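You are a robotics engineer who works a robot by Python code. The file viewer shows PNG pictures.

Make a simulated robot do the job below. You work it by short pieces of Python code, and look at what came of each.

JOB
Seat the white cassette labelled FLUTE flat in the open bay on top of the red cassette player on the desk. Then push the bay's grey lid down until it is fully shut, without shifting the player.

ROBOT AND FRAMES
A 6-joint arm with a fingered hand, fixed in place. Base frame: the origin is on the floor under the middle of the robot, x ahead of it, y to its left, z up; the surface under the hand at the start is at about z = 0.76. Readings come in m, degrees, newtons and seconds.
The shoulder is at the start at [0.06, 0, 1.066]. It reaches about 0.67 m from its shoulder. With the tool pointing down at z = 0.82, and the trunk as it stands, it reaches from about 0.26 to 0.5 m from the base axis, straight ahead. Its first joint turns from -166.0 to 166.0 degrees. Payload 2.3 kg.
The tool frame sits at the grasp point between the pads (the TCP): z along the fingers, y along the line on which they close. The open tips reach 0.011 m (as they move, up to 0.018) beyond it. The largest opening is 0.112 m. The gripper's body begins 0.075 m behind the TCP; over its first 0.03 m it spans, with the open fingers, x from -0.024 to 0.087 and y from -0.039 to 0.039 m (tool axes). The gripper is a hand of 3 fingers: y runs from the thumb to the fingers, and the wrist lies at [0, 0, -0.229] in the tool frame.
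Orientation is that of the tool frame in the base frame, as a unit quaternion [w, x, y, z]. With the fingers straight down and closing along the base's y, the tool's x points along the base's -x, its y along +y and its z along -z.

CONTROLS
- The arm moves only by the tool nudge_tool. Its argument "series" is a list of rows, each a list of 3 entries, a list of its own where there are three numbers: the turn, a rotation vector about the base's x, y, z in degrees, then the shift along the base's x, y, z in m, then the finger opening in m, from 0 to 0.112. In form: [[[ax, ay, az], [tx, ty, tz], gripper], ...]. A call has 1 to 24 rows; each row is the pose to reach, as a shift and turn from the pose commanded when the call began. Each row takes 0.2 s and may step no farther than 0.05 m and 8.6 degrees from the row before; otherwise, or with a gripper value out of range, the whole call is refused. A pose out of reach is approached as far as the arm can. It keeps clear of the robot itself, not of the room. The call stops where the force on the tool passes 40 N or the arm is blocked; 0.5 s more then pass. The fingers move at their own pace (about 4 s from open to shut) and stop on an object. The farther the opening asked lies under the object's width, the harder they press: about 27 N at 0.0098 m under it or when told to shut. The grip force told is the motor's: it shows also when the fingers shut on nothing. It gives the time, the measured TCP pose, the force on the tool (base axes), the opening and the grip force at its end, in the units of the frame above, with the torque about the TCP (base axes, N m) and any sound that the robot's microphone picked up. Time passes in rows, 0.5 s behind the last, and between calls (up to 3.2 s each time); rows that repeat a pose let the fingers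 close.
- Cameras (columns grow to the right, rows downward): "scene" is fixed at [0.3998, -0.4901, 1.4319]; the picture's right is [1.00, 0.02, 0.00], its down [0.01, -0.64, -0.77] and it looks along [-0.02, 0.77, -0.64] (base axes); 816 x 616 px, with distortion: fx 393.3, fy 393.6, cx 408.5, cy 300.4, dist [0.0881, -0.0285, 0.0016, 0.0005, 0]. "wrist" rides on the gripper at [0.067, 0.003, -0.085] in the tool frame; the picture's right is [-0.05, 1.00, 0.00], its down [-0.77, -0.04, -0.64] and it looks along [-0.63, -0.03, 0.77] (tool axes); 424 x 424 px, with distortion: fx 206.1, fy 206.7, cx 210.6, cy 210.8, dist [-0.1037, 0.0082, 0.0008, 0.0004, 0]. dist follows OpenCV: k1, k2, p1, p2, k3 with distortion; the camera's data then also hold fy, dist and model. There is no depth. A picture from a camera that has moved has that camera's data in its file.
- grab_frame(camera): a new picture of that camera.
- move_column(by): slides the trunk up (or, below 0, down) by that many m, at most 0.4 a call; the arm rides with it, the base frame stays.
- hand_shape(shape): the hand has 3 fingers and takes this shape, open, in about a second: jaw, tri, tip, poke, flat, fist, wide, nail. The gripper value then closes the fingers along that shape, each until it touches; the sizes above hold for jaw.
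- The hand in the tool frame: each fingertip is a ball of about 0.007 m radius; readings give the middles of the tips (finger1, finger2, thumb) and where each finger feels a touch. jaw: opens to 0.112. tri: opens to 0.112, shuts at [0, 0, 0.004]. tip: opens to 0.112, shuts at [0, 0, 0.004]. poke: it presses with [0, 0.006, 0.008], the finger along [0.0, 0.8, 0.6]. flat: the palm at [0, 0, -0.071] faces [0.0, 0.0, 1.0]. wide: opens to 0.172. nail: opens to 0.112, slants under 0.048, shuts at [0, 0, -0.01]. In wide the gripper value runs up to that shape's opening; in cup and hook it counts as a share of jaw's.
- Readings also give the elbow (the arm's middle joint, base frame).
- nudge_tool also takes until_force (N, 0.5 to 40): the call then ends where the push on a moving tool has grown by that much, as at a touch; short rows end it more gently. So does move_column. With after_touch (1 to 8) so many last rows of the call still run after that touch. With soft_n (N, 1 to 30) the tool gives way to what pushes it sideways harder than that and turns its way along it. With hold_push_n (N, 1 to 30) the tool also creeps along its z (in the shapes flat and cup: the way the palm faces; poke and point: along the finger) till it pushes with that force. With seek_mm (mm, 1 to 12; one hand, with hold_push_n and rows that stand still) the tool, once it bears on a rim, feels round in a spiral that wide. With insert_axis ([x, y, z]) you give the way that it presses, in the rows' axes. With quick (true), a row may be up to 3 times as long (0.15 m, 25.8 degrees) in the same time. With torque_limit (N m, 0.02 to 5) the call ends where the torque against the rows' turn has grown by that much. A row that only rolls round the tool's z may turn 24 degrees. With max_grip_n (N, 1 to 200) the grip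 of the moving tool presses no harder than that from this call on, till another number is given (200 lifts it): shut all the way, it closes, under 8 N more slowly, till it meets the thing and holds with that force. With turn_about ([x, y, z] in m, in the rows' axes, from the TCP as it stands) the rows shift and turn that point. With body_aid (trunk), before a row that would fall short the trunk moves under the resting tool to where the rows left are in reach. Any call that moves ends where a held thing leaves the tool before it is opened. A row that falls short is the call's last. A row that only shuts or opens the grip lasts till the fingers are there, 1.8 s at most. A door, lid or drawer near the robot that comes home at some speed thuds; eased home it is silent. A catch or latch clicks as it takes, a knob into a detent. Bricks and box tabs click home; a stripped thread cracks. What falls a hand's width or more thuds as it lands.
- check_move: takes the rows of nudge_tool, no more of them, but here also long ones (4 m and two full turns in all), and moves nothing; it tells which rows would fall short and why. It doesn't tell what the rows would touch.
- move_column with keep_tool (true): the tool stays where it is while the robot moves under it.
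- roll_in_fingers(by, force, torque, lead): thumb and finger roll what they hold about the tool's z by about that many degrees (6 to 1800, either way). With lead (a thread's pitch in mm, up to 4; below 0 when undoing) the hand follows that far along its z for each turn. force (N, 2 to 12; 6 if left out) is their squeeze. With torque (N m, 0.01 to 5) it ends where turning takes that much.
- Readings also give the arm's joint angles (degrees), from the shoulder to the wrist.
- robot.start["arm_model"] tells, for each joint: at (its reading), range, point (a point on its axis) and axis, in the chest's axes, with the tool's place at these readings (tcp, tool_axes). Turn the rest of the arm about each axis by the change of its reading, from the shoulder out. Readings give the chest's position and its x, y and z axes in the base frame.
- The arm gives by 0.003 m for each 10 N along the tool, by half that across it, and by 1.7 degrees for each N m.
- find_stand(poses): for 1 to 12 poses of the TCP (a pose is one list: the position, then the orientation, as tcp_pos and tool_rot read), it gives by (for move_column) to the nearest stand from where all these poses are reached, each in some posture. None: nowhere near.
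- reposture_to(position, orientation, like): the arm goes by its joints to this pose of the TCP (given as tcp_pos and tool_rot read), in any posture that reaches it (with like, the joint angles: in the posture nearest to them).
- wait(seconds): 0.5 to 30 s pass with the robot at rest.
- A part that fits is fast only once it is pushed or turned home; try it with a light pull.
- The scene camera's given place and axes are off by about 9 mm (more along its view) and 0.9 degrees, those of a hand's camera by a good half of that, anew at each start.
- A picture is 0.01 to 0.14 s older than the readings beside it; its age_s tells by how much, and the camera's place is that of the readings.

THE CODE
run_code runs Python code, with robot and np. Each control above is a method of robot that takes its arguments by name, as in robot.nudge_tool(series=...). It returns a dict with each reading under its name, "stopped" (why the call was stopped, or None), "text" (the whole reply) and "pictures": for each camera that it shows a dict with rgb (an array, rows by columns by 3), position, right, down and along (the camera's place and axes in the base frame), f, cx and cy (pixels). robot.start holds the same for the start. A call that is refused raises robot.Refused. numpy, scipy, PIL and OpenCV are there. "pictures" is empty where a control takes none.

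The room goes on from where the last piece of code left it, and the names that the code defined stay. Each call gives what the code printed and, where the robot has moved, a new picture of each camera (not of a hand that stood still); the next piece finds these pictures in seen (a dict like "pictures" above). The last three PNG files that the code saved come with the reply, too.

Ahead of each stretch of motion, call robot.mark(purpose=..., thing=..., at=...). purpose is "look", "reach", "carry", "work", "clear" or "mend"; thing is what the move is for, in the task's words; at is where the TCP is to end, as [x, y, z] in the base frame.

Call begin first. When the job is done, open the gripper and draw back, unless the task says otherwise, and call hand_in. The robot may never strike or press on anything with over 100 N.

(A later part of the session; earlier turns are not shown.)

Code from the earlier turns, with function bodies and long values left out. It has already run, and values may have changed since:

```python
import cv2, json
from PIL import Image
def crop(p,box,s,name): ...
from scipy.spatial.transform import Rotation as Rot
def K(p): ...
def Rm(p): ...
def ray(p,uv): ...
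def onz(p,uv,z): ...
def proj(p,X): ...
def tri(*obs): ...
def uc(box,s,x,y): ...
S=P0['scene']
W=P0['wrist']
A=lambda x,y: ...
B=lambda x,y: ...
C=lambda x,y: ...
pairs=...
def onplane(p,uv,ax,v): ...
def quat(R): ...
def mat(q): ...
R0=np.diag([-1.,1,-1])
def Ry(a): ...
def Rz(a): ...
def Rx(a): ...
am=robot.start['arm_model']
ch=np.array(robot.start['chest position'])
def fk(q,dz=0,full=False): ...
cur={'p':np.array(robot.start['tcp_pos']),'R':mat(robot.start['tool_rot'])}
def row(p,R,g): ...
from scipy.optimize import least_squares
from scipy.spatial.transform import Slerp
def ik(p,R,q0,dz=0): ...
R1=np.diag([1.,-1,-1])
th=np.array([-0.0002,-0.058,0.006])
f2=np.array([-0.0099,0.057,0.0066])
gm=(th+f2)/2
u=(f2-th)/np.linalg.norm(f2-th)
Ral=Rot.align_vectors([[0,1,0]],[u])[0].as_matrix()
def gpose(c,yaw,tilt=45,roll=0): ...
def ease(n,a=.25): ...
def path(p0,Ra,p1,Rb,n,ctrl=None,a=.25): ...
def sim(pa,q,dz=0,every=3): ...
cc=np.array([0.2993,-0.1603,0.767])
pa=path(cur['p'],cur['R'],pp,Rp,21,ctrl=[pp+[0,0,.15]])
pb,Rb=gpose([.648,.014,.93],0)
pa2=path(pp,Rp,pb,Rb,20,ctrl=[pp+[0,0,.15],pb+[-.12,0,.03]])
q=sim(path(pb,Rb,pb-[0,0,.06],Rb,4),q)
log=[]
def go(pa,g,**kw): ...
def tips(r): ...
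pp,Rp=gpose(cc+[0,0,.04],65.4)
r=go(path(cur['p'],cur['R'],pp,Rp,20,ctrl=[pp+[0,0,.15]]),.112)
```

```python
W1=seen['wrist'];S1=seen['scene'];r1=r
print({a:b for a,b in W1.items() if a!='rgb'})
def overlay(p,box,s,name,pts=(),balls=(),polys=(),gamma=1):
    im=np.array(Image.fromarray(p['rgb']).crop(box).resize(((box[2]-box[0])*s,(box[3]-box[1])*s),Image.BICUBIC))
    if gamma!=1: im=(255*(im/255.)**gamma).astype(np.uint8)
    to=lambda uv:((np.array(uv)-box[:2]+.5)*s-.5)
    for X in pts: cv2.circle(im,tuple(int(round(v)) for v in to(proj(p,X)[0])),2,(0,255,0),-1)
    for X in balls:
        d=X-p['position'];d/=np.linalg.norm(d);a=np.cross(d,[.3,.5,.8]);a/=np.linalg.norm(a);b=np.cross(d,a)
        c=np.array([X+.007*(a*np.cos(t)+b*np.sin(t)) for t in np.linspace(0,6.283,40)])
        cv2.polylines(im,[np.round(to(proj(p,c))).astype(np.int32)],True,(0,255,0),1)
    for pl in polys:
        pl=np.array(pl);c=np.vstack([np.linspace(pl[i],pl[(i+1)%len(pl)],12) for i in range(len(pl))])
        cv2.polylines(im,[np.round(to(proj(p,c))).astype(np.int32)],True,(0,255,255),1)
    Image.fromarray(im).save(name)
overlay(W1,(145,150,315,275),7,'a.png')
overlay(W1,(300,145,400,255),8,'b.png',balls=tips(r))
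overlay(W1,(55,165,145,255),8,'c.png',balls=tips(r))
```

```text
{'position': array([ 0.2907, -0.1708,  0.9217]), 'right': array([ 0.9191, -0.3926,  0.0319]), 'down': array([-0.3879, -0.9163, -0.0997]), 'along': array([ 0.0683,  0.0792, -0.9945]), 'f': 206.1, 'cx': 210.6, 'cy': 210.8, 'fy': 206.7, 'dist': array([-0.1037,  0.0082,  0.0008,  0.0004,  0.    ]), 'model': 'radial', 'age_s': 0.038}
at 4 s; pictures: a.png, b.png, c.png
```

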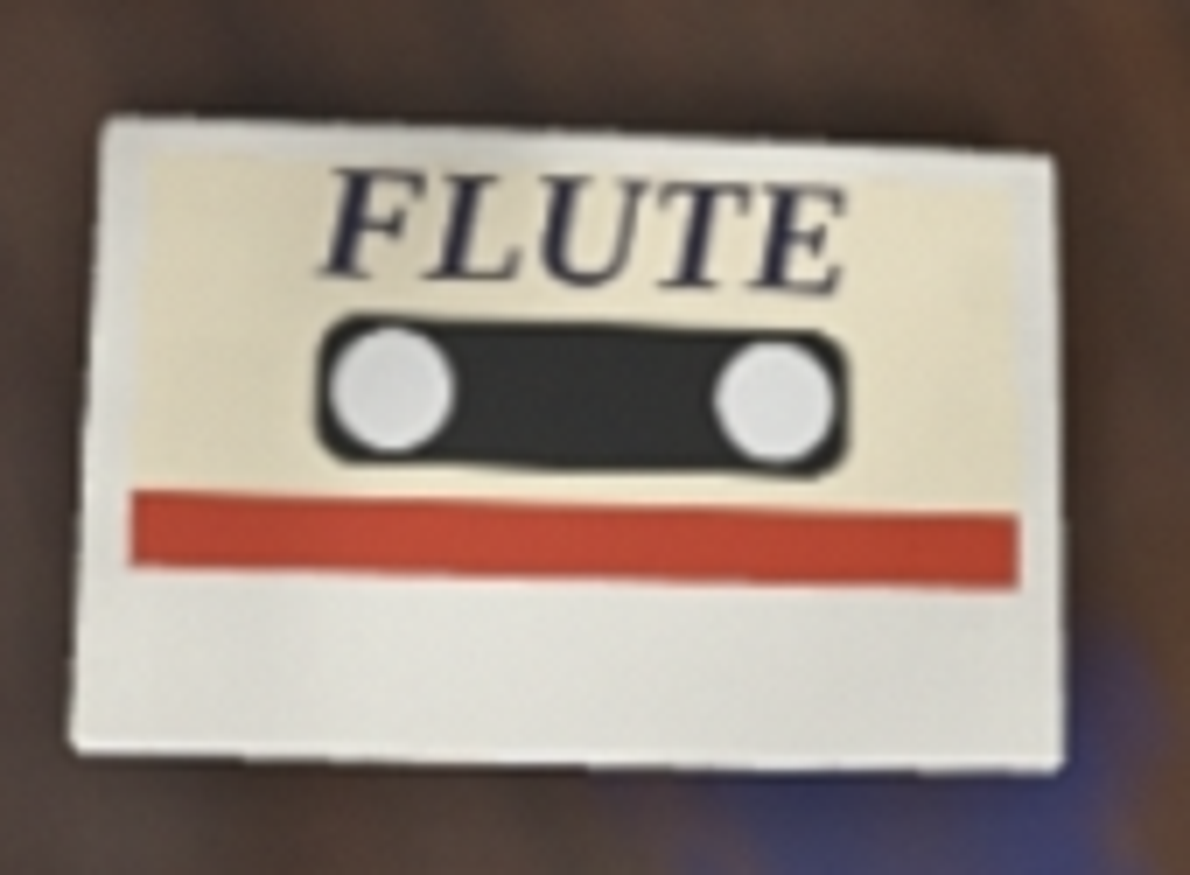

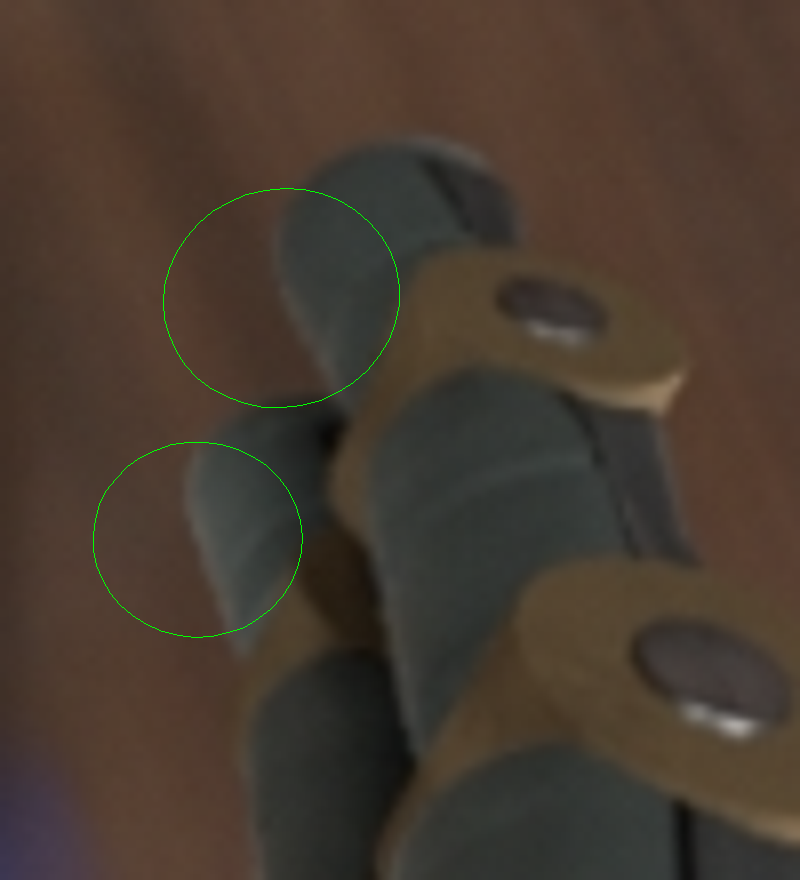

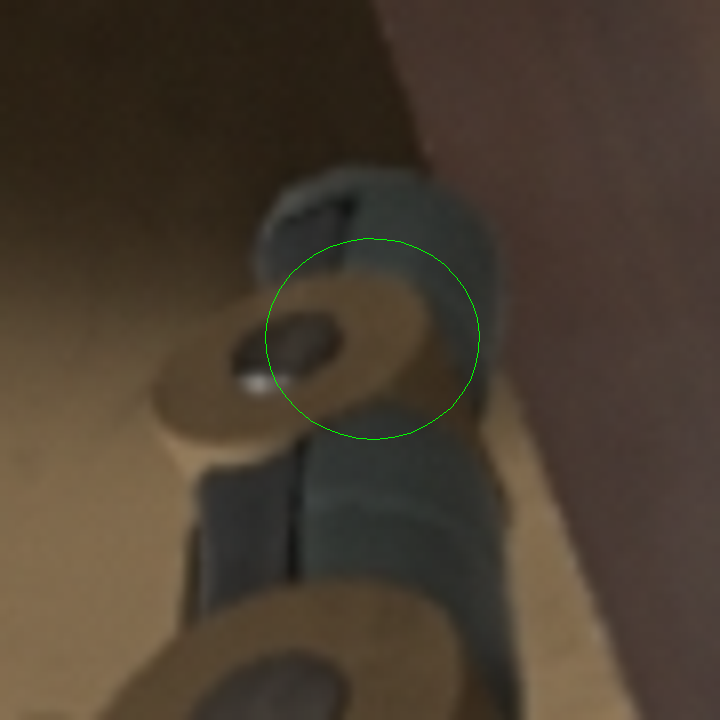

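```python
D=lambda x,y:uc((145,150),7,x,y)
views={'S':(S,None),'W0':(W,robot.start),'W1':(W1,r1)}
obs=[]
for k,(a,b) in pairs.items():
    w=.5 if k[0]=='c' else (1.5 if k in('topFR','botFR','tab','bayBL') else .7)
    obs+=[('S',k,a,w),('W0',k,b,w)]
for k,uv in dict(cTL=D(103,117),cTR=D(1057,156),cBR=D(1066,775),cBL=D(68,753)).items(): obs.append(('W1',k,uv,.5))
t1=tips(r1);t0=tips(robot.start)
known=[('W1',t1[0],uc((300,145),8,398,250),.7),('W1',t1[1],uc((300,145),8,292,495),.7),('W1',t1[2],uc((55,165),8,382,280),.7),
 ('S',t0[0],uc((140,90),5,735,740),.7),('S',t0[1],uc((140,90),5,808,742),.7),('S',t0[2],uc((140,90),5,625,1045),.7)]
cal=np.zeros(12)
def fix(p,wrist=True,c=None):
    c=cal if c is None else c;d=c[:6] if wrist else c[6:12]
    R=Rm(p);R2=R@Rot.from_rotvec(d[3:]).as_matrix();q=dict(p)
    q['position']=p['position']+R@d[:3];q['right'],q['down'],q['along']=R2.T;return q
def bundle(extra=None):
    global cal,X3
    names=sorted({o[1] for o in obs})
    X0=np.array([tri(*[(fix(views[v][0],v[0]=='W'),uv) for v,k,uv,w in obs if k==n])[0] for n in names])
    def f(x):
        c=x[:12];X=dict(zip(names,x[12:].reshape(-1,3)));V={v:fix(p[0],v[0]=='W',c) for v,p in views.items()}
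        res=[c[:3]/.004,c[3:6]/.008,c[6:9]/.007,c[9:]/.012]
        res+=[(proj(V[v],X[k])[0]-uv)/w for v,k,uv,w in obs]+[(proj(V[v],P)[0]-uv)/w for v,P,uv,w in known]
        if extra: res.append(extra(X))
        return np.concatenate(res)
    s=least_squares(f,np.r_[cal,X0.ravel()],x_scale=.001,loss='soft_l1',f_scale=2)
    cal=s.x[:12];X3=dict(zip(names,s.x[12:].reshape(-1,3)));print('cal',cal,'rms',np.sqrt(np.mean(s.fun**2)))
    for n in names:print(n,X3[n])
    print(s.fun[12+2*len(obs):])
def ex(X):
    z=np.array([X[k][2] for k in('cTL','cTR','cBR','cBL')]);return (z-z.mean())/.0003
bundle(ex)
cs=np.array([X3[k] for k in('cTL','cTR','cBR','cBL')]);print(cs.mean(0),[np.linalg.norm(cs[i]-cs[i-1]) for i in range(4)])
d=cs[1]-cs[0]+cs[2]-cs[3];print(np.degrees(np.arctan2(d[1],d[0])))
d=cs[0]-cs[3]+cs[1]-cs[2];print(np.degrees(np.arctan2(d[1],d[0])))
overlay(fix(S1,False),(310,430,410,530),9,'a.png',balls=tips(r1),polys=[cs])
overlay(fix(S,False),(310,440,400,520),12,'b.png',polys=[cs,cs-[0,0,.012]])
```

```text
cal [-0.0033  0.003   0.0061 -0.0016 -0.004  -0.0088  0.0047  0.0048  0.0091
 -0.0045  0.0007 -0.0061] rms 0.46590598102853564
b1 [0.6039 0.1795 0.8894]
b4 [0.6044 0.0937 0.8882]
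bayBL [0.6958 0.0733 0.8866]
bayBR [ 0.6934 -0.0571  0.8893]
bayFL(+y) [0.6104 0.0712 0.8855]
bayFR [ 0.6079 -0.0577  0.8874]
botFR [ 0.5787 -0.1881  0.7678]
cBL [ 0.2477 -0.175   0.7706]
cBR [ 0.3395 -0.2164  0.7706]
cTL [ 0.2742 -0.1163  0.7706]
cTR [ 0.366  -0.1575  0.7706]
knob [ 0.6295 -0.1018  0.8934]
lidL [0.7018 0.0763 0.9823]
lidR [ 0.7038 -0.0565  0.9834]
spk [ 0.5738 -0.1368  0.8224]
spk2 [0.5731 0.1519 0.8226]
tab [0.7056 0.0117 0.9901]
topFR [ 0.5796 -0.1839  0.8791]
[-0.5327 -1.1058  0.629   1.1834  0.1072  0.1561 -0.9214  0.5924  0.6395
  0.3454  0.3639 -0.3144 -0.1058  0.0762  0.097  -0.0674]
[ 0.3069 -0.1663  0.7706] [np.float64(0.06441585533077782), np.float64(0.10060917600753388), np.float64(0.06454768719000818), np.float64(0.10068300077743608)]
-24.263042146663803
65.7782067217665
at 4 s; pictures: a.png, b.png
```

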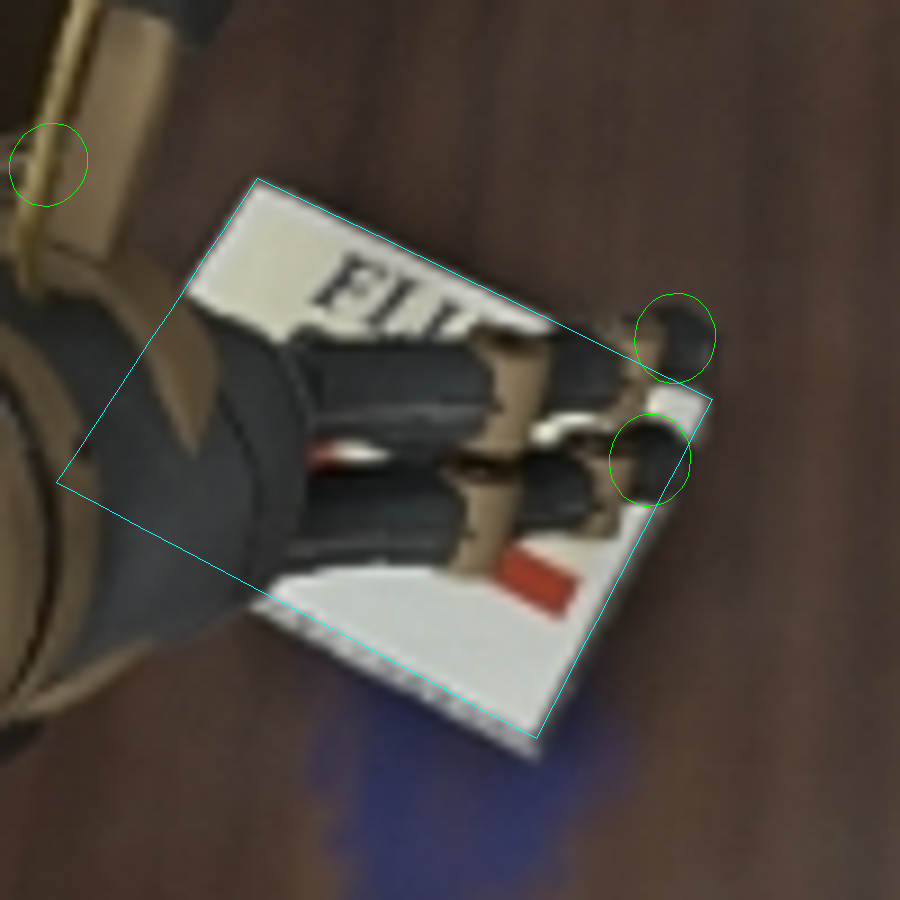

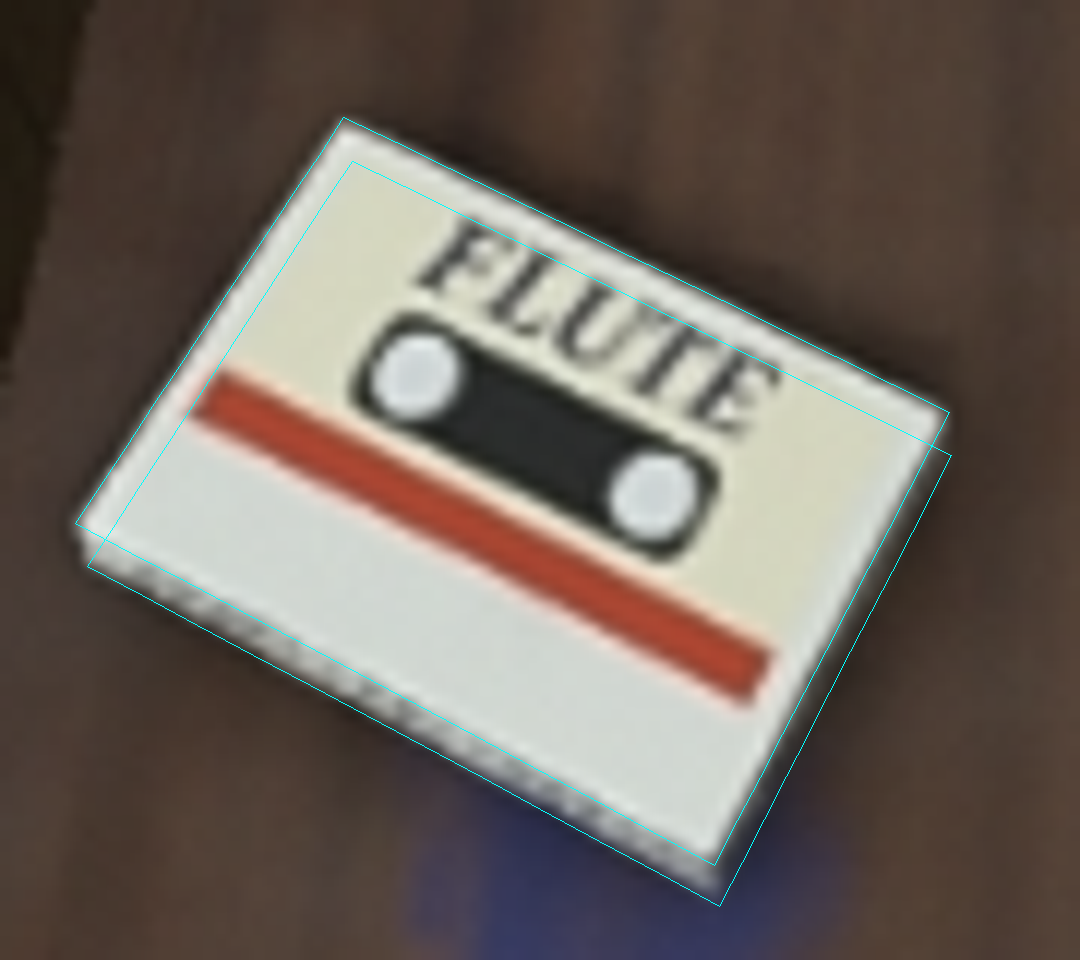

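```python
off=np.array([.0015,-.0002,.0006])
cc=np.array([.3069,-.1663,.7675])
pg,Rg=gpose(cc-off,65.75,roll=.7)
robot.mark(purpose='reach',thing='white cassette labelled FLUTE',at=list(map(float,pg)))
r=go(path(cur['p'],cur['R'],pg,Rg,9,ctrl=[pg+[0,0,.036],pg+[0,0,.02]],a=.15),.112,until_force=3)
```

```text
time_s: 6.7
tcp_pos: [0.3066, -0.1687, 0.7741]
tool_rot: [-0.194, 0.756, 0.53, 0.331]
force: [0.0, -0.6, 0.1]
ft_torque: [-0.04, -0.01, 0.01]
width: 0.112
gripper_force: 0.1
shape: jaw
fingertips: [[0.0104, 0.062, 0.0045], [-0.0099, 0.0626, 0.0047], [-0.0002, -0.0635, 0.0039]]
joint angles: [60.5, 74.0, 0.0, 74.9, 15.9, 79.3, -90.1]
elbow: [0.173, -0.1982, 1.0995]
joints allow a turn about the tool's z of: [260.0, -80.0]
trunk travel left (down, up): [-0.421, 0.169]
chest position: [-0.0004, 0.0007, 1.0657]
chest axes: [[1.0, 0.0, 0.0006], [0.0, 1.0, 0.0], [-0.0006, 0.0, 1.0]]
aim [ 0.3052 -0.1669  0.7749] tips [[ 0.3679 -0.1813  0.7818]
 [ 0.364  -0.195   0.7674]
 [ 0.2486 -0.1433  0.7676]]
at 7 s; pictures: scene, wrist
```

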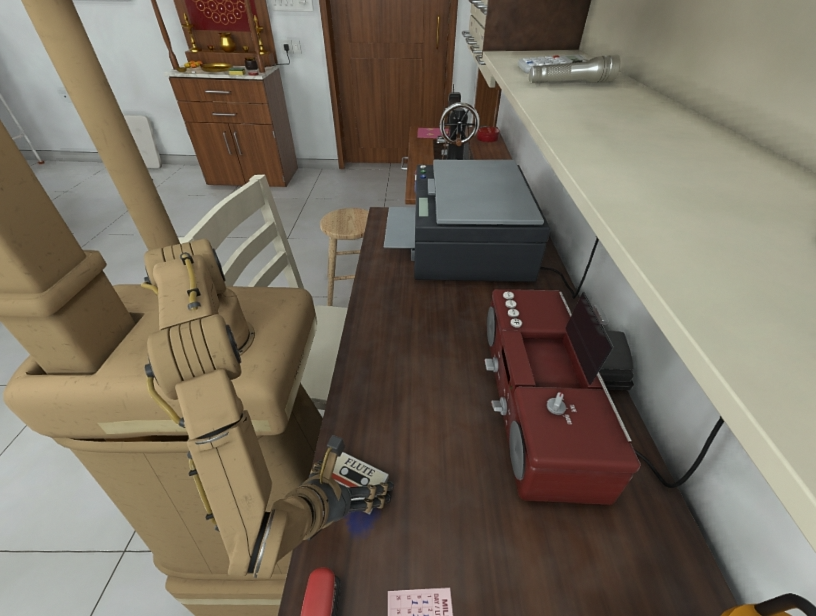

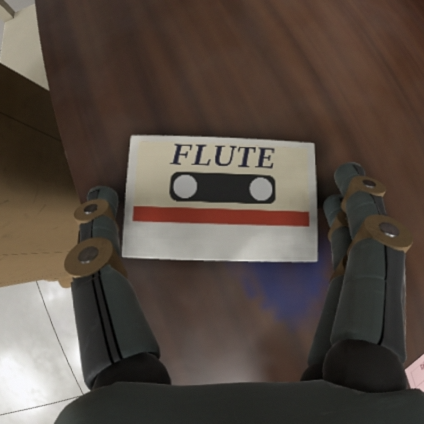

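```python
W2=seen['wrist'];r2=r
overlay(fix(W2),(70,120,390,280),4,'a.png',balls=tips(r2),polys=[cs])
```

```text
at 7 s; pictures: a.png
```

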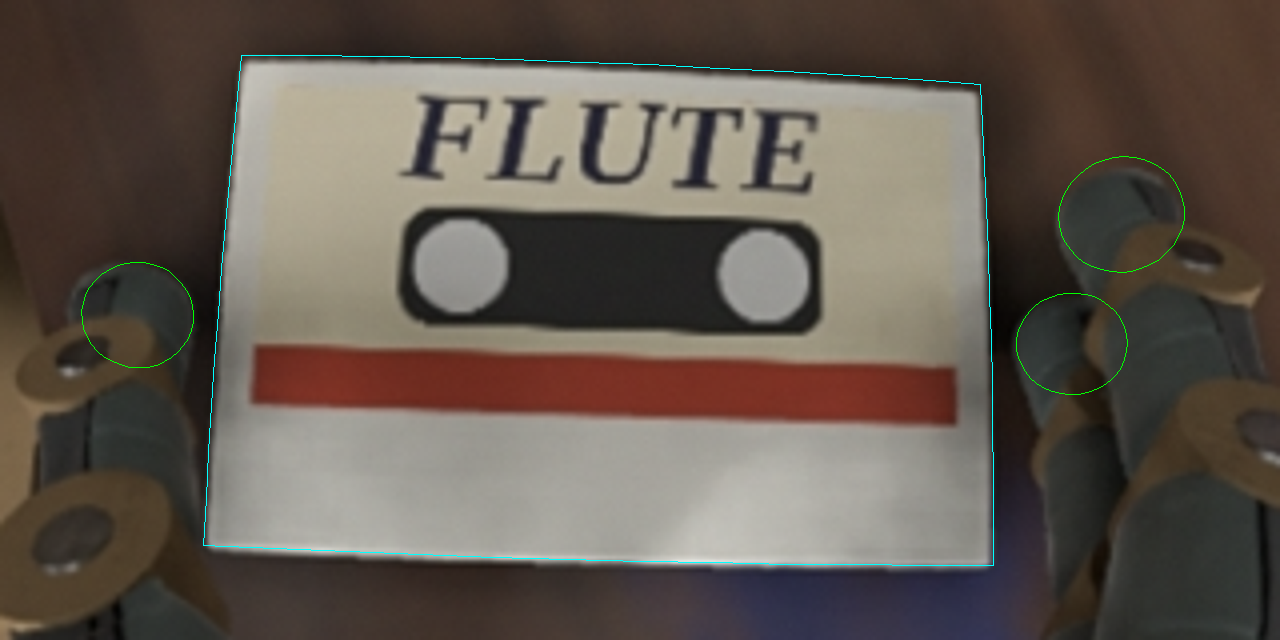

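```python
p1=cur['p']+[0.0002,0.0005,.001]
r=go([(p1,Rg)]*4,[.104,.092,.092,.092],max_grip_n=14)
```

```text
time_s: 8.7
tcp_pos: [0.3058, -0.1681, 0.775]
tool_rot: [-0.194, 0.756, 0.531, 0.329]
force: [0.0, 0.3, 0.1]
mean force: [0.12, 0.21, 0.4]
ft_torque: [-0.05, -0.01, 0.02]
width: 0.0912
gripper_force: 2.4
shape: jaw
fingertips: [[0.0101, 0.0478, 0.0061], [-0.0102, 0.0558, 0.0044], [-0.0002, -0.0539, 0.0033]]
touch: [-, [-0.0092, 0.0514, 0.0043], [-0.0006, -0.0494, 0.0022]]
joint angles: [60.4, 73.7, 0.0, 75.2, 16.0, 79.2, -90.0]
elbow: [0.1731, -0.1973, 1.0985]
joints allow a turn about the tool's z of: [260.0, -80.0]
trunk travel left (down, up): [-0.421, 0.169]
chest position: [-0.0004, 0.0008, 1.0657]
chest axes: [[1.0, 0.0, 0.0006], [0.0, 1.0, -0.0001], [-0.0006, 0.0001, 1.0]]
aim [ 0.3054 -0.1664  0.7759] tips [[ 0.3543 -0.1746  0.7805]
 [ 0.3568 -0.1923  0.7678]
 [ 0.2565 -0.1467  0.7695]]
at 9 s; pictures: scene, wrist
```

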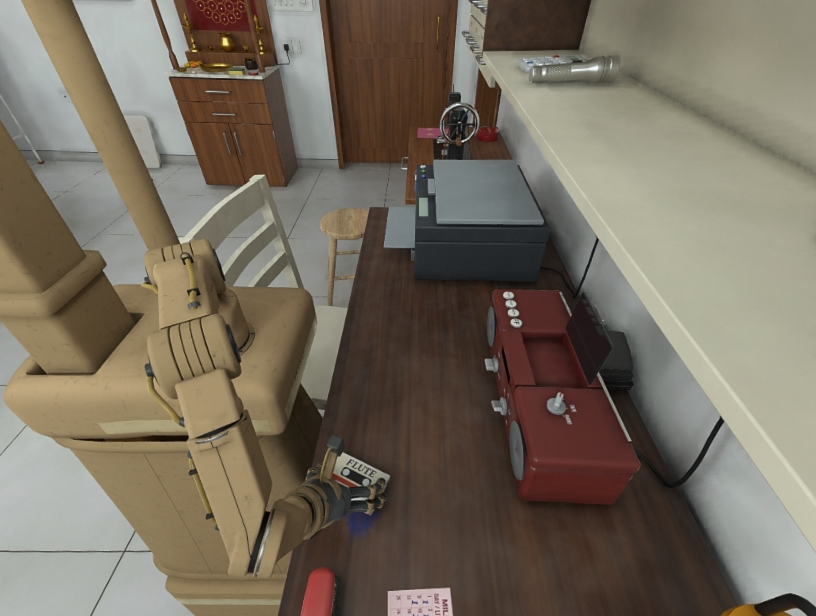

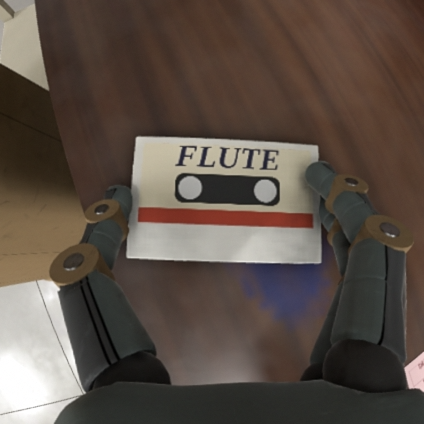

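```python
p1=cur['p']+[0,0,-.0007]
r=go([(p1,Rg)]*2,[.084,.084],max_grip_n=14)
W3=r['pictures'].get('wrist') or robot.grab_frame(camera='wrist')['pictures']['wrist'];r3=r
overlay(fix(W3),(40,120,420,300),3,'a.png',balls=tips(r),polys=[cs])
```

```text
time_s: 9.8
tcp_pos: [0.3045, -0.167, 0.7755]
tool_rot: [-0.194, 0.756, 0.531, 0.329]
force: [-0.7, -0.1, -0.5]
ft_torque: [0.01, 0.0, -0.03]
width: 0.0849
gripper_force: 4.4
shape: jaw
fingertips: [[0.01, 0.0387, 0.0057], [-0.0103, 0.0568, 0.0026], [0.0, -0.0516, 0.0048]]
touch: [[0.0062, 0.0408, 0.0145], [-0.0087, 0.0522, 0.0032], [0.0003, -0.0473, 0.0019]]
joint angles: [60.4, 73.5, 0.0, 75.7, 16.2, 78.9, -90.1]
elbow: [0.1701, -0.1961, 1.1019]
joints allow a turn about the tool's z of: [260.0, -80.0]
trunk travel left (down, up): [-0.421, 0.169]
chest position: [-0.0004, 0.0008, 1.0657]
chest axes: [[1.0, 0.0, 0.0006], [0.0, 1.0, -0.0001], [-0.0006, 0.0001, 1.0]]
aim [ 0.3054 -0.1664  0.7752] tips [[ 0.3444 -0.1705  0.7807]
 [ 0.3559 -0.1928  0.7696]
 [ 0.2579 -0.1453  0.7692]]
at 10 s; pictures: scene, wrist, a.png
```

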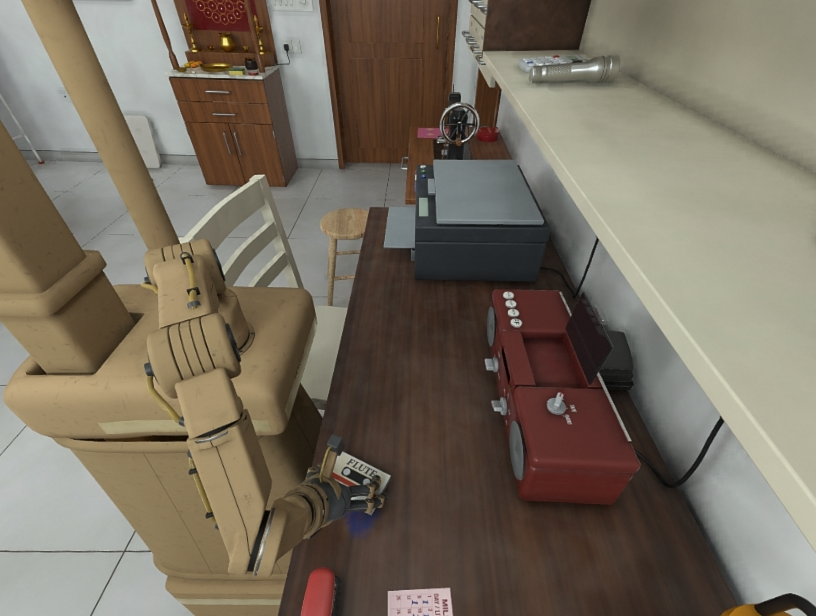

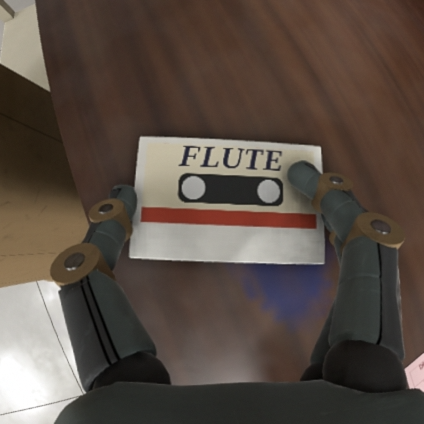

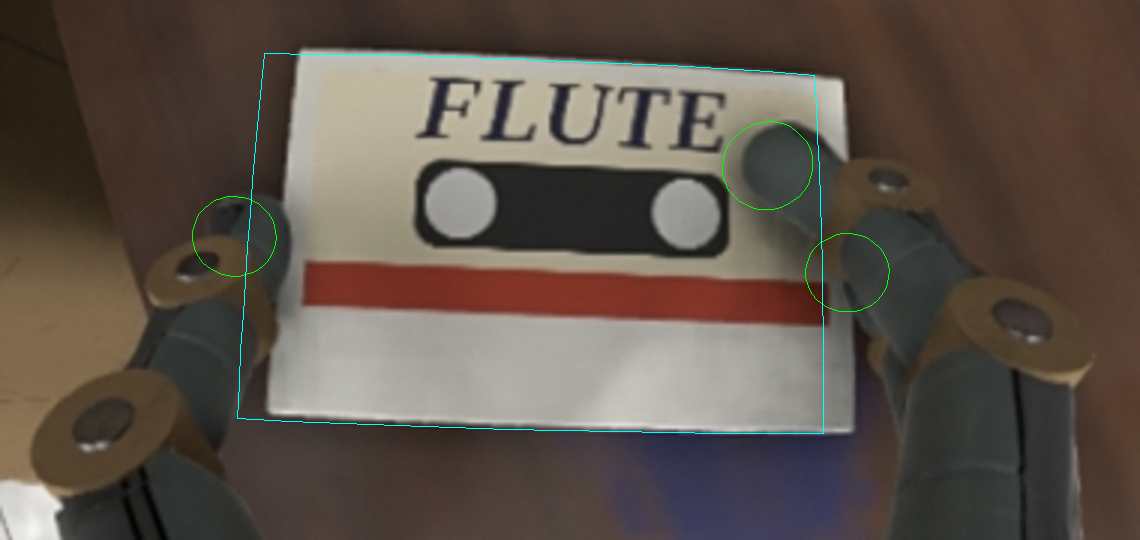

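```python
for w,rr in ((W,robot.start),(W1,r1),(W2,r2),(W3,r3),(seen['wrist'],r3)):
    print((w['position']-rr['tcp_pos'])@mat(rr['tool_rot']), w['along']@mat(rr['tool_rot']))
for rr in log:
    if 'wrist' in rr['pictures']:
        w=rr['pictures']['wrist'];print('own',(w['position']-rr['tcp_pos'])@mat(rr['tool_rot']))
robot.mark(purpose='carry',thing='white cassette labelled FLUTE',at=[.648,.007,.89])
r=go(path(cur['p'],Rg,cur['p']+[0,0,.03],Rg,4,a=.4),.084)
W4=r['pictures']['wrist'];r4=r
overlay(fix(W4),(40,120,420,300),3,'a.png',balls=tips(r))
```

```text
[ 0.0664  0.0052 -0.0838] [-0.6336 -0.031   0.773 ]
[ 0.0664  0.001  -0.0836] [-0.6357 -0.0308  0.7713]
[ 0.0662  0.0005 -0.0845] [-0.6361 -0.0324  0.771 ]
[ 0.0664  0.0043 -0.0837] [-0.6347 -0.0296  0.7722]
[ 0.0664  0.0043 -0.0837] [-0.6347 -0.0296  0.7722]
time_s: 11.1
tcp_pos: [0.3057, -0.1658, 0.8046]
tool_rot: [-0.198, 0.757, 0.529, 0.328]
force: [-0.2, -0.3, -0.6]
ft_torque: [0.0, -0.04, 0.01]
width: 0.0859
gripper_force: 5.1
shape: jaw
fingertips: [[0.0101, 0.043, 0.0052], [-0.0097, 0.0562, 0.0041], [0.0005, -0.0541, 0.0033]]
touch: [-, [-0.0095, 0.0508, 0.004], [-0.0003, -0.0486, 0.0006]]
joint angles: [60.2, 67.2, 0.0, 79.6, 14.5, 81.4, -88.8]
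elbow: [0.1712, -0.1943, 1.1273]
joints allow a turn about the tool's z of: [260.0, -80.0]
trunk travel left (down, up): [-0.421, 0.169]
chest position: [-0.0005, 0.0008, 1.0657]
chest axes: [[1.0, 0.0, 0.0006], [0.0, 1.0, 0.0], [-0.0006, 0.0, 1.0]]
aim [ 0.3054 -0.1664  0.8052] tips [[ 0.3495 -0.1712  0.8101]
 [ 0.357  -0.19    0.7975]
 [ 0.2564 -0.1438  0.8001]]
Traceback (most recent call last):
  File "code13", line 9, in <module>
    W4=r['pictures']['wrist'];r4=r
       ~~~~~~~~~~~~~^^^^^^^^^
KeyError: 'wrist'
at 11 s; pictures: scene, wrist
```

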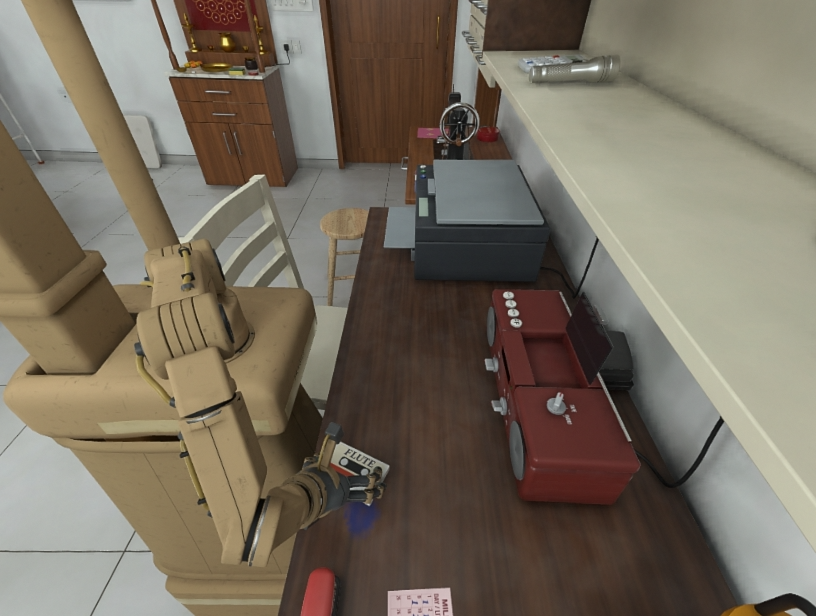

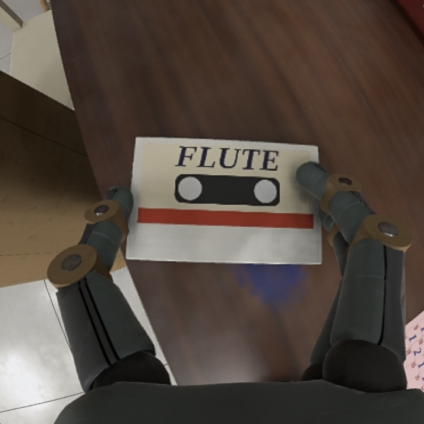

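```python
W4=seen['wrist'];r4=r
from scipy.ndimage import map_coordinates
def und(p,uv): return cv2.undistortPointsIter(np.array(uv,float).reshape(-1,1,2),K(p),np.array(p['dist']),None,None,(3,100,1e-9))[:,0]
def red(p,n): 
    n=np.atleast_2d(n);return cv2.projectPoints(np.c_[n,np.ones(len(n))],np.zeros(3),np.zeros(3),K(p),np.array(p['dist']))[0][:,0]
def corners(p,guess,rad=4):
    g=p['rgb'][:,:,1:].astype(float).mean(2);n=und(p,guess);L=[];c0=np.mean(guess,0)
    for i in range(4):
        a,b=n[i],n[(i+1)%4];P=[]
        for t in np.linspace(.04,.96,50):
            uv=red(p,a+(b-a)*t)[0];d=np.array([-(b-a)[1],(b-a)[0]]);d/=np.linalg.norm(d)
            if d@(uv-c0)<0:d=-d
            s=np.linspace(-rad,rad,81);v=map_coordinates(g,[uv[1]+s*d[1],uv[0]+s*d[0]],order=3);gr=-np.gradient(v,s);k=gr.argmax()
            if gr[k]>15:P.append(uv+s[k]*d)
        Q=und(p,P).astype(np.float32);vx,vy,x,y=cv2.fitLine(Q*200,cv2.DIST_WELSCH,.7,.01,.001).ravel();L.append(np.cross([x/200,y/200,1],[vx,vy,0]))
    c=np.array([np.cross(L[i-1],L[i]) for i in range(4)]);return red(p,c[:,:2]/c[:,2:])
cm=np.array([[.032,.0502,0],[.032,-.0502,0],[-.032,-.0502,0],[-.032,.0502,0]])
def cpose(p,guess,c0,yaw):
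    uv=corners(p,guess);p=fix(p)
    s=least_squares(lambda x:(proj(p,x[:3]+cm@Rot.from_euler('xyz',x[3:],degrees=True).as_matrix().T)-uv).ravel(),np.r_[c0,0,0,yaw],x_scale=[.001]*3+[1]*3)
    print(np.round(uv,1).tolist(),s.x,np.abs(s.fun).max());return s.x,uv
cpose(W1,[(159,166),(295,172),(297,260),(154,257)],cc,65)
cpose(W2,[(130,134),(315,142),(318,262),(121,257)],cc,65)
cpose(W3,[(139,135),(321,145),(325,264),(129,258)],cc,65)
cpose(W4,[(135,136),(318,145),(322,264),(126,259)],cc,65)
for rr in log: print(rr['tcp_pos'],fk(rr['joint angles'],-.0011)[0])
pb,Rb=gpose([.645,.007,.925],0,roll=.7)
def path2(p0,Ra,p1,Rb,n,ctrl,pw=1,a=.25):
    pa=path(p0,Ra,p1,Rb,n,ctrl,a);sl=Slerp([0,1],Rot.from_matrix([Ra,Rb]))
    return [(p,sl(min(1,s)**pw).as_matrix()) for (p,_),s in zip(pa,ease(n,a))]
for pw in (1,1.5,2):
  for h in (.03,.07):
    pa=path2(cur['p'],Rg,pb,Rb,22,[cur['p']+[.02,0,.17],pb+[-.12,0,h]],pw)
    q=np.array(r['joint angles']);Q=[]
    for p,R in pa: q,e=ik(p,R,q);Q.append(q)
    Q=np.array(Q);print(pw,h,np.abs(np.diff(Q,axis=0)).max(0).round(),Q[:,5].min())
```

```text
[[159.2, 166.1], [295.0, 171.9], [296.2, 259.6], [154.7, 256.9]] [ 0.307  -0.1662  0.7706  0.9095 -0.1998 65.8891] 0.2709708566507629
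[[130.4, 134.6], [313.9, 142.6], [317.4, 261.5], [121.3, 256.9]] [ 0.3069 -0.167   0.7702  0.5733  0.0664 65.8188] 0.21266078269627542
[[139.1, 135.8], [320.3, 146.1], [324.4, 263.8], [129.5, 257.5]] [ 0.3126 -0.1683  0.7708  0.6316  1.0256 65.3059] 0.5253675109756273
[[135.6, 136.6], [317.2, 145.7], [321.4, 263.8], [125.4, 258.6]] [ 0.3104 -0.1667  0.8008  1.1141  1.1498 65.4643] 0.2979960552106604
[0.3008, -0.1614, 0.8158] [ 0.3012 -0.1608  0.8139]
[0.3066, -0.1687, 0.7741] [ 0.3061 -0.1683  0.7728]
[0.3058, -0.1681, 0.775] [ 0.3066 -0.1679  0.7738]
[0.3045, -0.167, 0.7755] [ 0.3062 -0.1671  0.7739]
[0.3057, -0.1658, 0.8046] [ 0.3068 -0.1672  0.8045]
1 0.03 [ 6.  6.  0.  9. 22.  7. 27.] 15.580828471030145
1 0.07 [ 6.  6.  0.  9. 18.  7. 24.] 17.48844679664568
1.5 0.03 [ 6.  5.  0.  8. 19.  7. 25.] 18.401789234530597
1.5 0.07 [ 6.  5.  0.  8. 16.  8. 22.] 19.926926070074504
2 0.03 [ 5.  4.  0.  7. 18.  8. 23.] 20.62741994407436
2 0.07 [ 5.  5.  0.  7. 16.  8. 22.] 21.620514366663414
at 11 s; pictures: none, as the robot has not moved
```

```python
pb,Rb=gpose([.643,.009,.917],0,roll=.7)
pa=path2(cur['p'],Rg,pb,Rb,24,[cur['p']+[.02,0,.17],pb+[-.11,0,.07]],1.5)
c=robot.check_move(series=[row(p,R,.084) for p,R in pa]);print(c['text'])
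if c['text'].startswith('every'): r=go(pa,.084)
```

```text
every row is in reach
fingertips at the last pose, as now bent (base frame): [[0.656, -0.033, 0.93], [0.642, -0.048, 0.917], [0.643, 0.063, 0.919]]
time_s: 16.4
tcp_pos: [0.6426, 0.0103, 0.9242]
tool_rot: [0.014, 0.922, 0.035, 0.385]
force: [-0.8, -0.2, 0.2]
ft_torque: [-0.01, 0.02, 0.0]
width: 0.0866
gripper_force: 7.0
shape: jaw
fingertips: [[0.0101, 0.043, 0.0052], [-0.0101, 0.0548, 0.0042], [0.0005, -0.0541, 0.0033]]
touch: [-, [-0.0088, 0.0507, 0.0036], [-0.0003, -0.0489, 0.0012]]
joint angles: [-1.1, 62.2, 0.0, 52.4, -7.7, 23.4, 82.2]
elbow: [0.2772, 0.0038, 1.1475]
joints allow a turn about the tool's z of: [90.0, -250.0]
trunk travel left (down, up): [-0.421, 0.169]
chest position: [0.0012, 0.0004, 1.0667]
chest axes: [[1.0, 0.0, -0.0001], [0.0, 1.0, -0.0012], [0.0001, 0.0012, 1.0]]
aim [0.6421 0.0089 0.925 ] tips [[ 0.6557 -0.0318  0.93  ]
 [ 0.6415 -0.0451  0.917 ]
 [ 0.6424  0.0643  0.9194]]
at 16 s; pictures: scene, wrist
```

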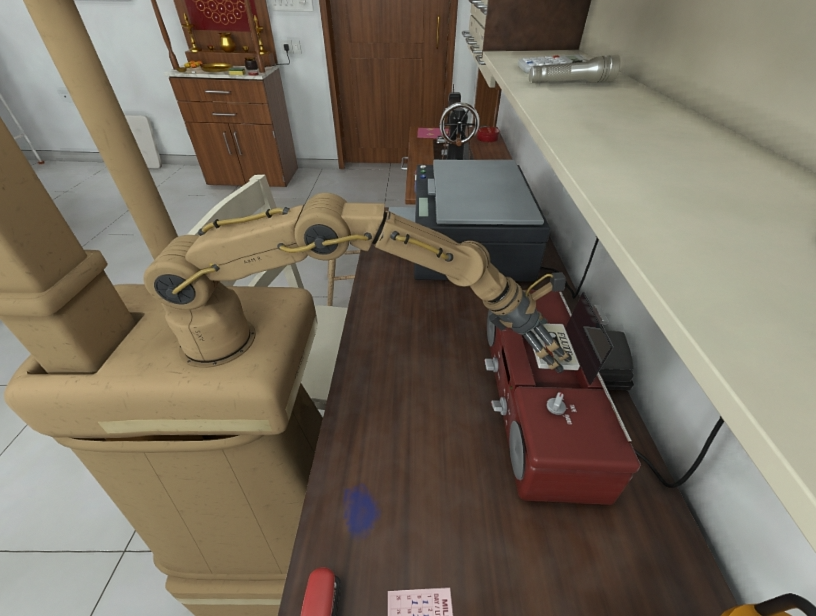

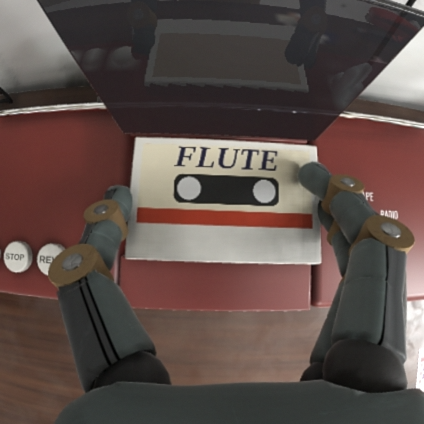

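```python
W5=seen['wrist'];S5=seen['scene'];r5=r
x5,uv5=cpose(W5,[(135,136),(318,145),(322,264),(126,259)],[.645,.007,.92],0)
c5=x5[:3]+cm@Rot.from_euler('xyz',x5[3:],degrees=True).as_matrix().T
bay=np.array([X3[k] for k in('bayFL(+y)','bayFR','bayBR','bayBL')])
lid=np.array([X3[k] for k in('bayBL','bayBR','lidR','lidL')])
overlay(fix(W5),(0,0,424,340),3,'a.png',polys=[bay,lid],pts=[X3['b4']],gamma=.7)
overlay(fix(W5),(90,90,360,330),5,'b.png',gamma=.7)
overlay(fix(S5,False),(490,280,630,410),8,'c.png',polys=[bay,c5],balls=tips(r5),gamma=.7)
```

```text
[[135.0, 136.6], [316.0, 145.7], [320.7, 263.7], [124.4, 258.4]] [ 0.6439  0.0059  0.9203  0.9665  1.4378 -0.109 ] 0.37783327010475887
at 16 s; pictures: a.png, b.png, c.png
```

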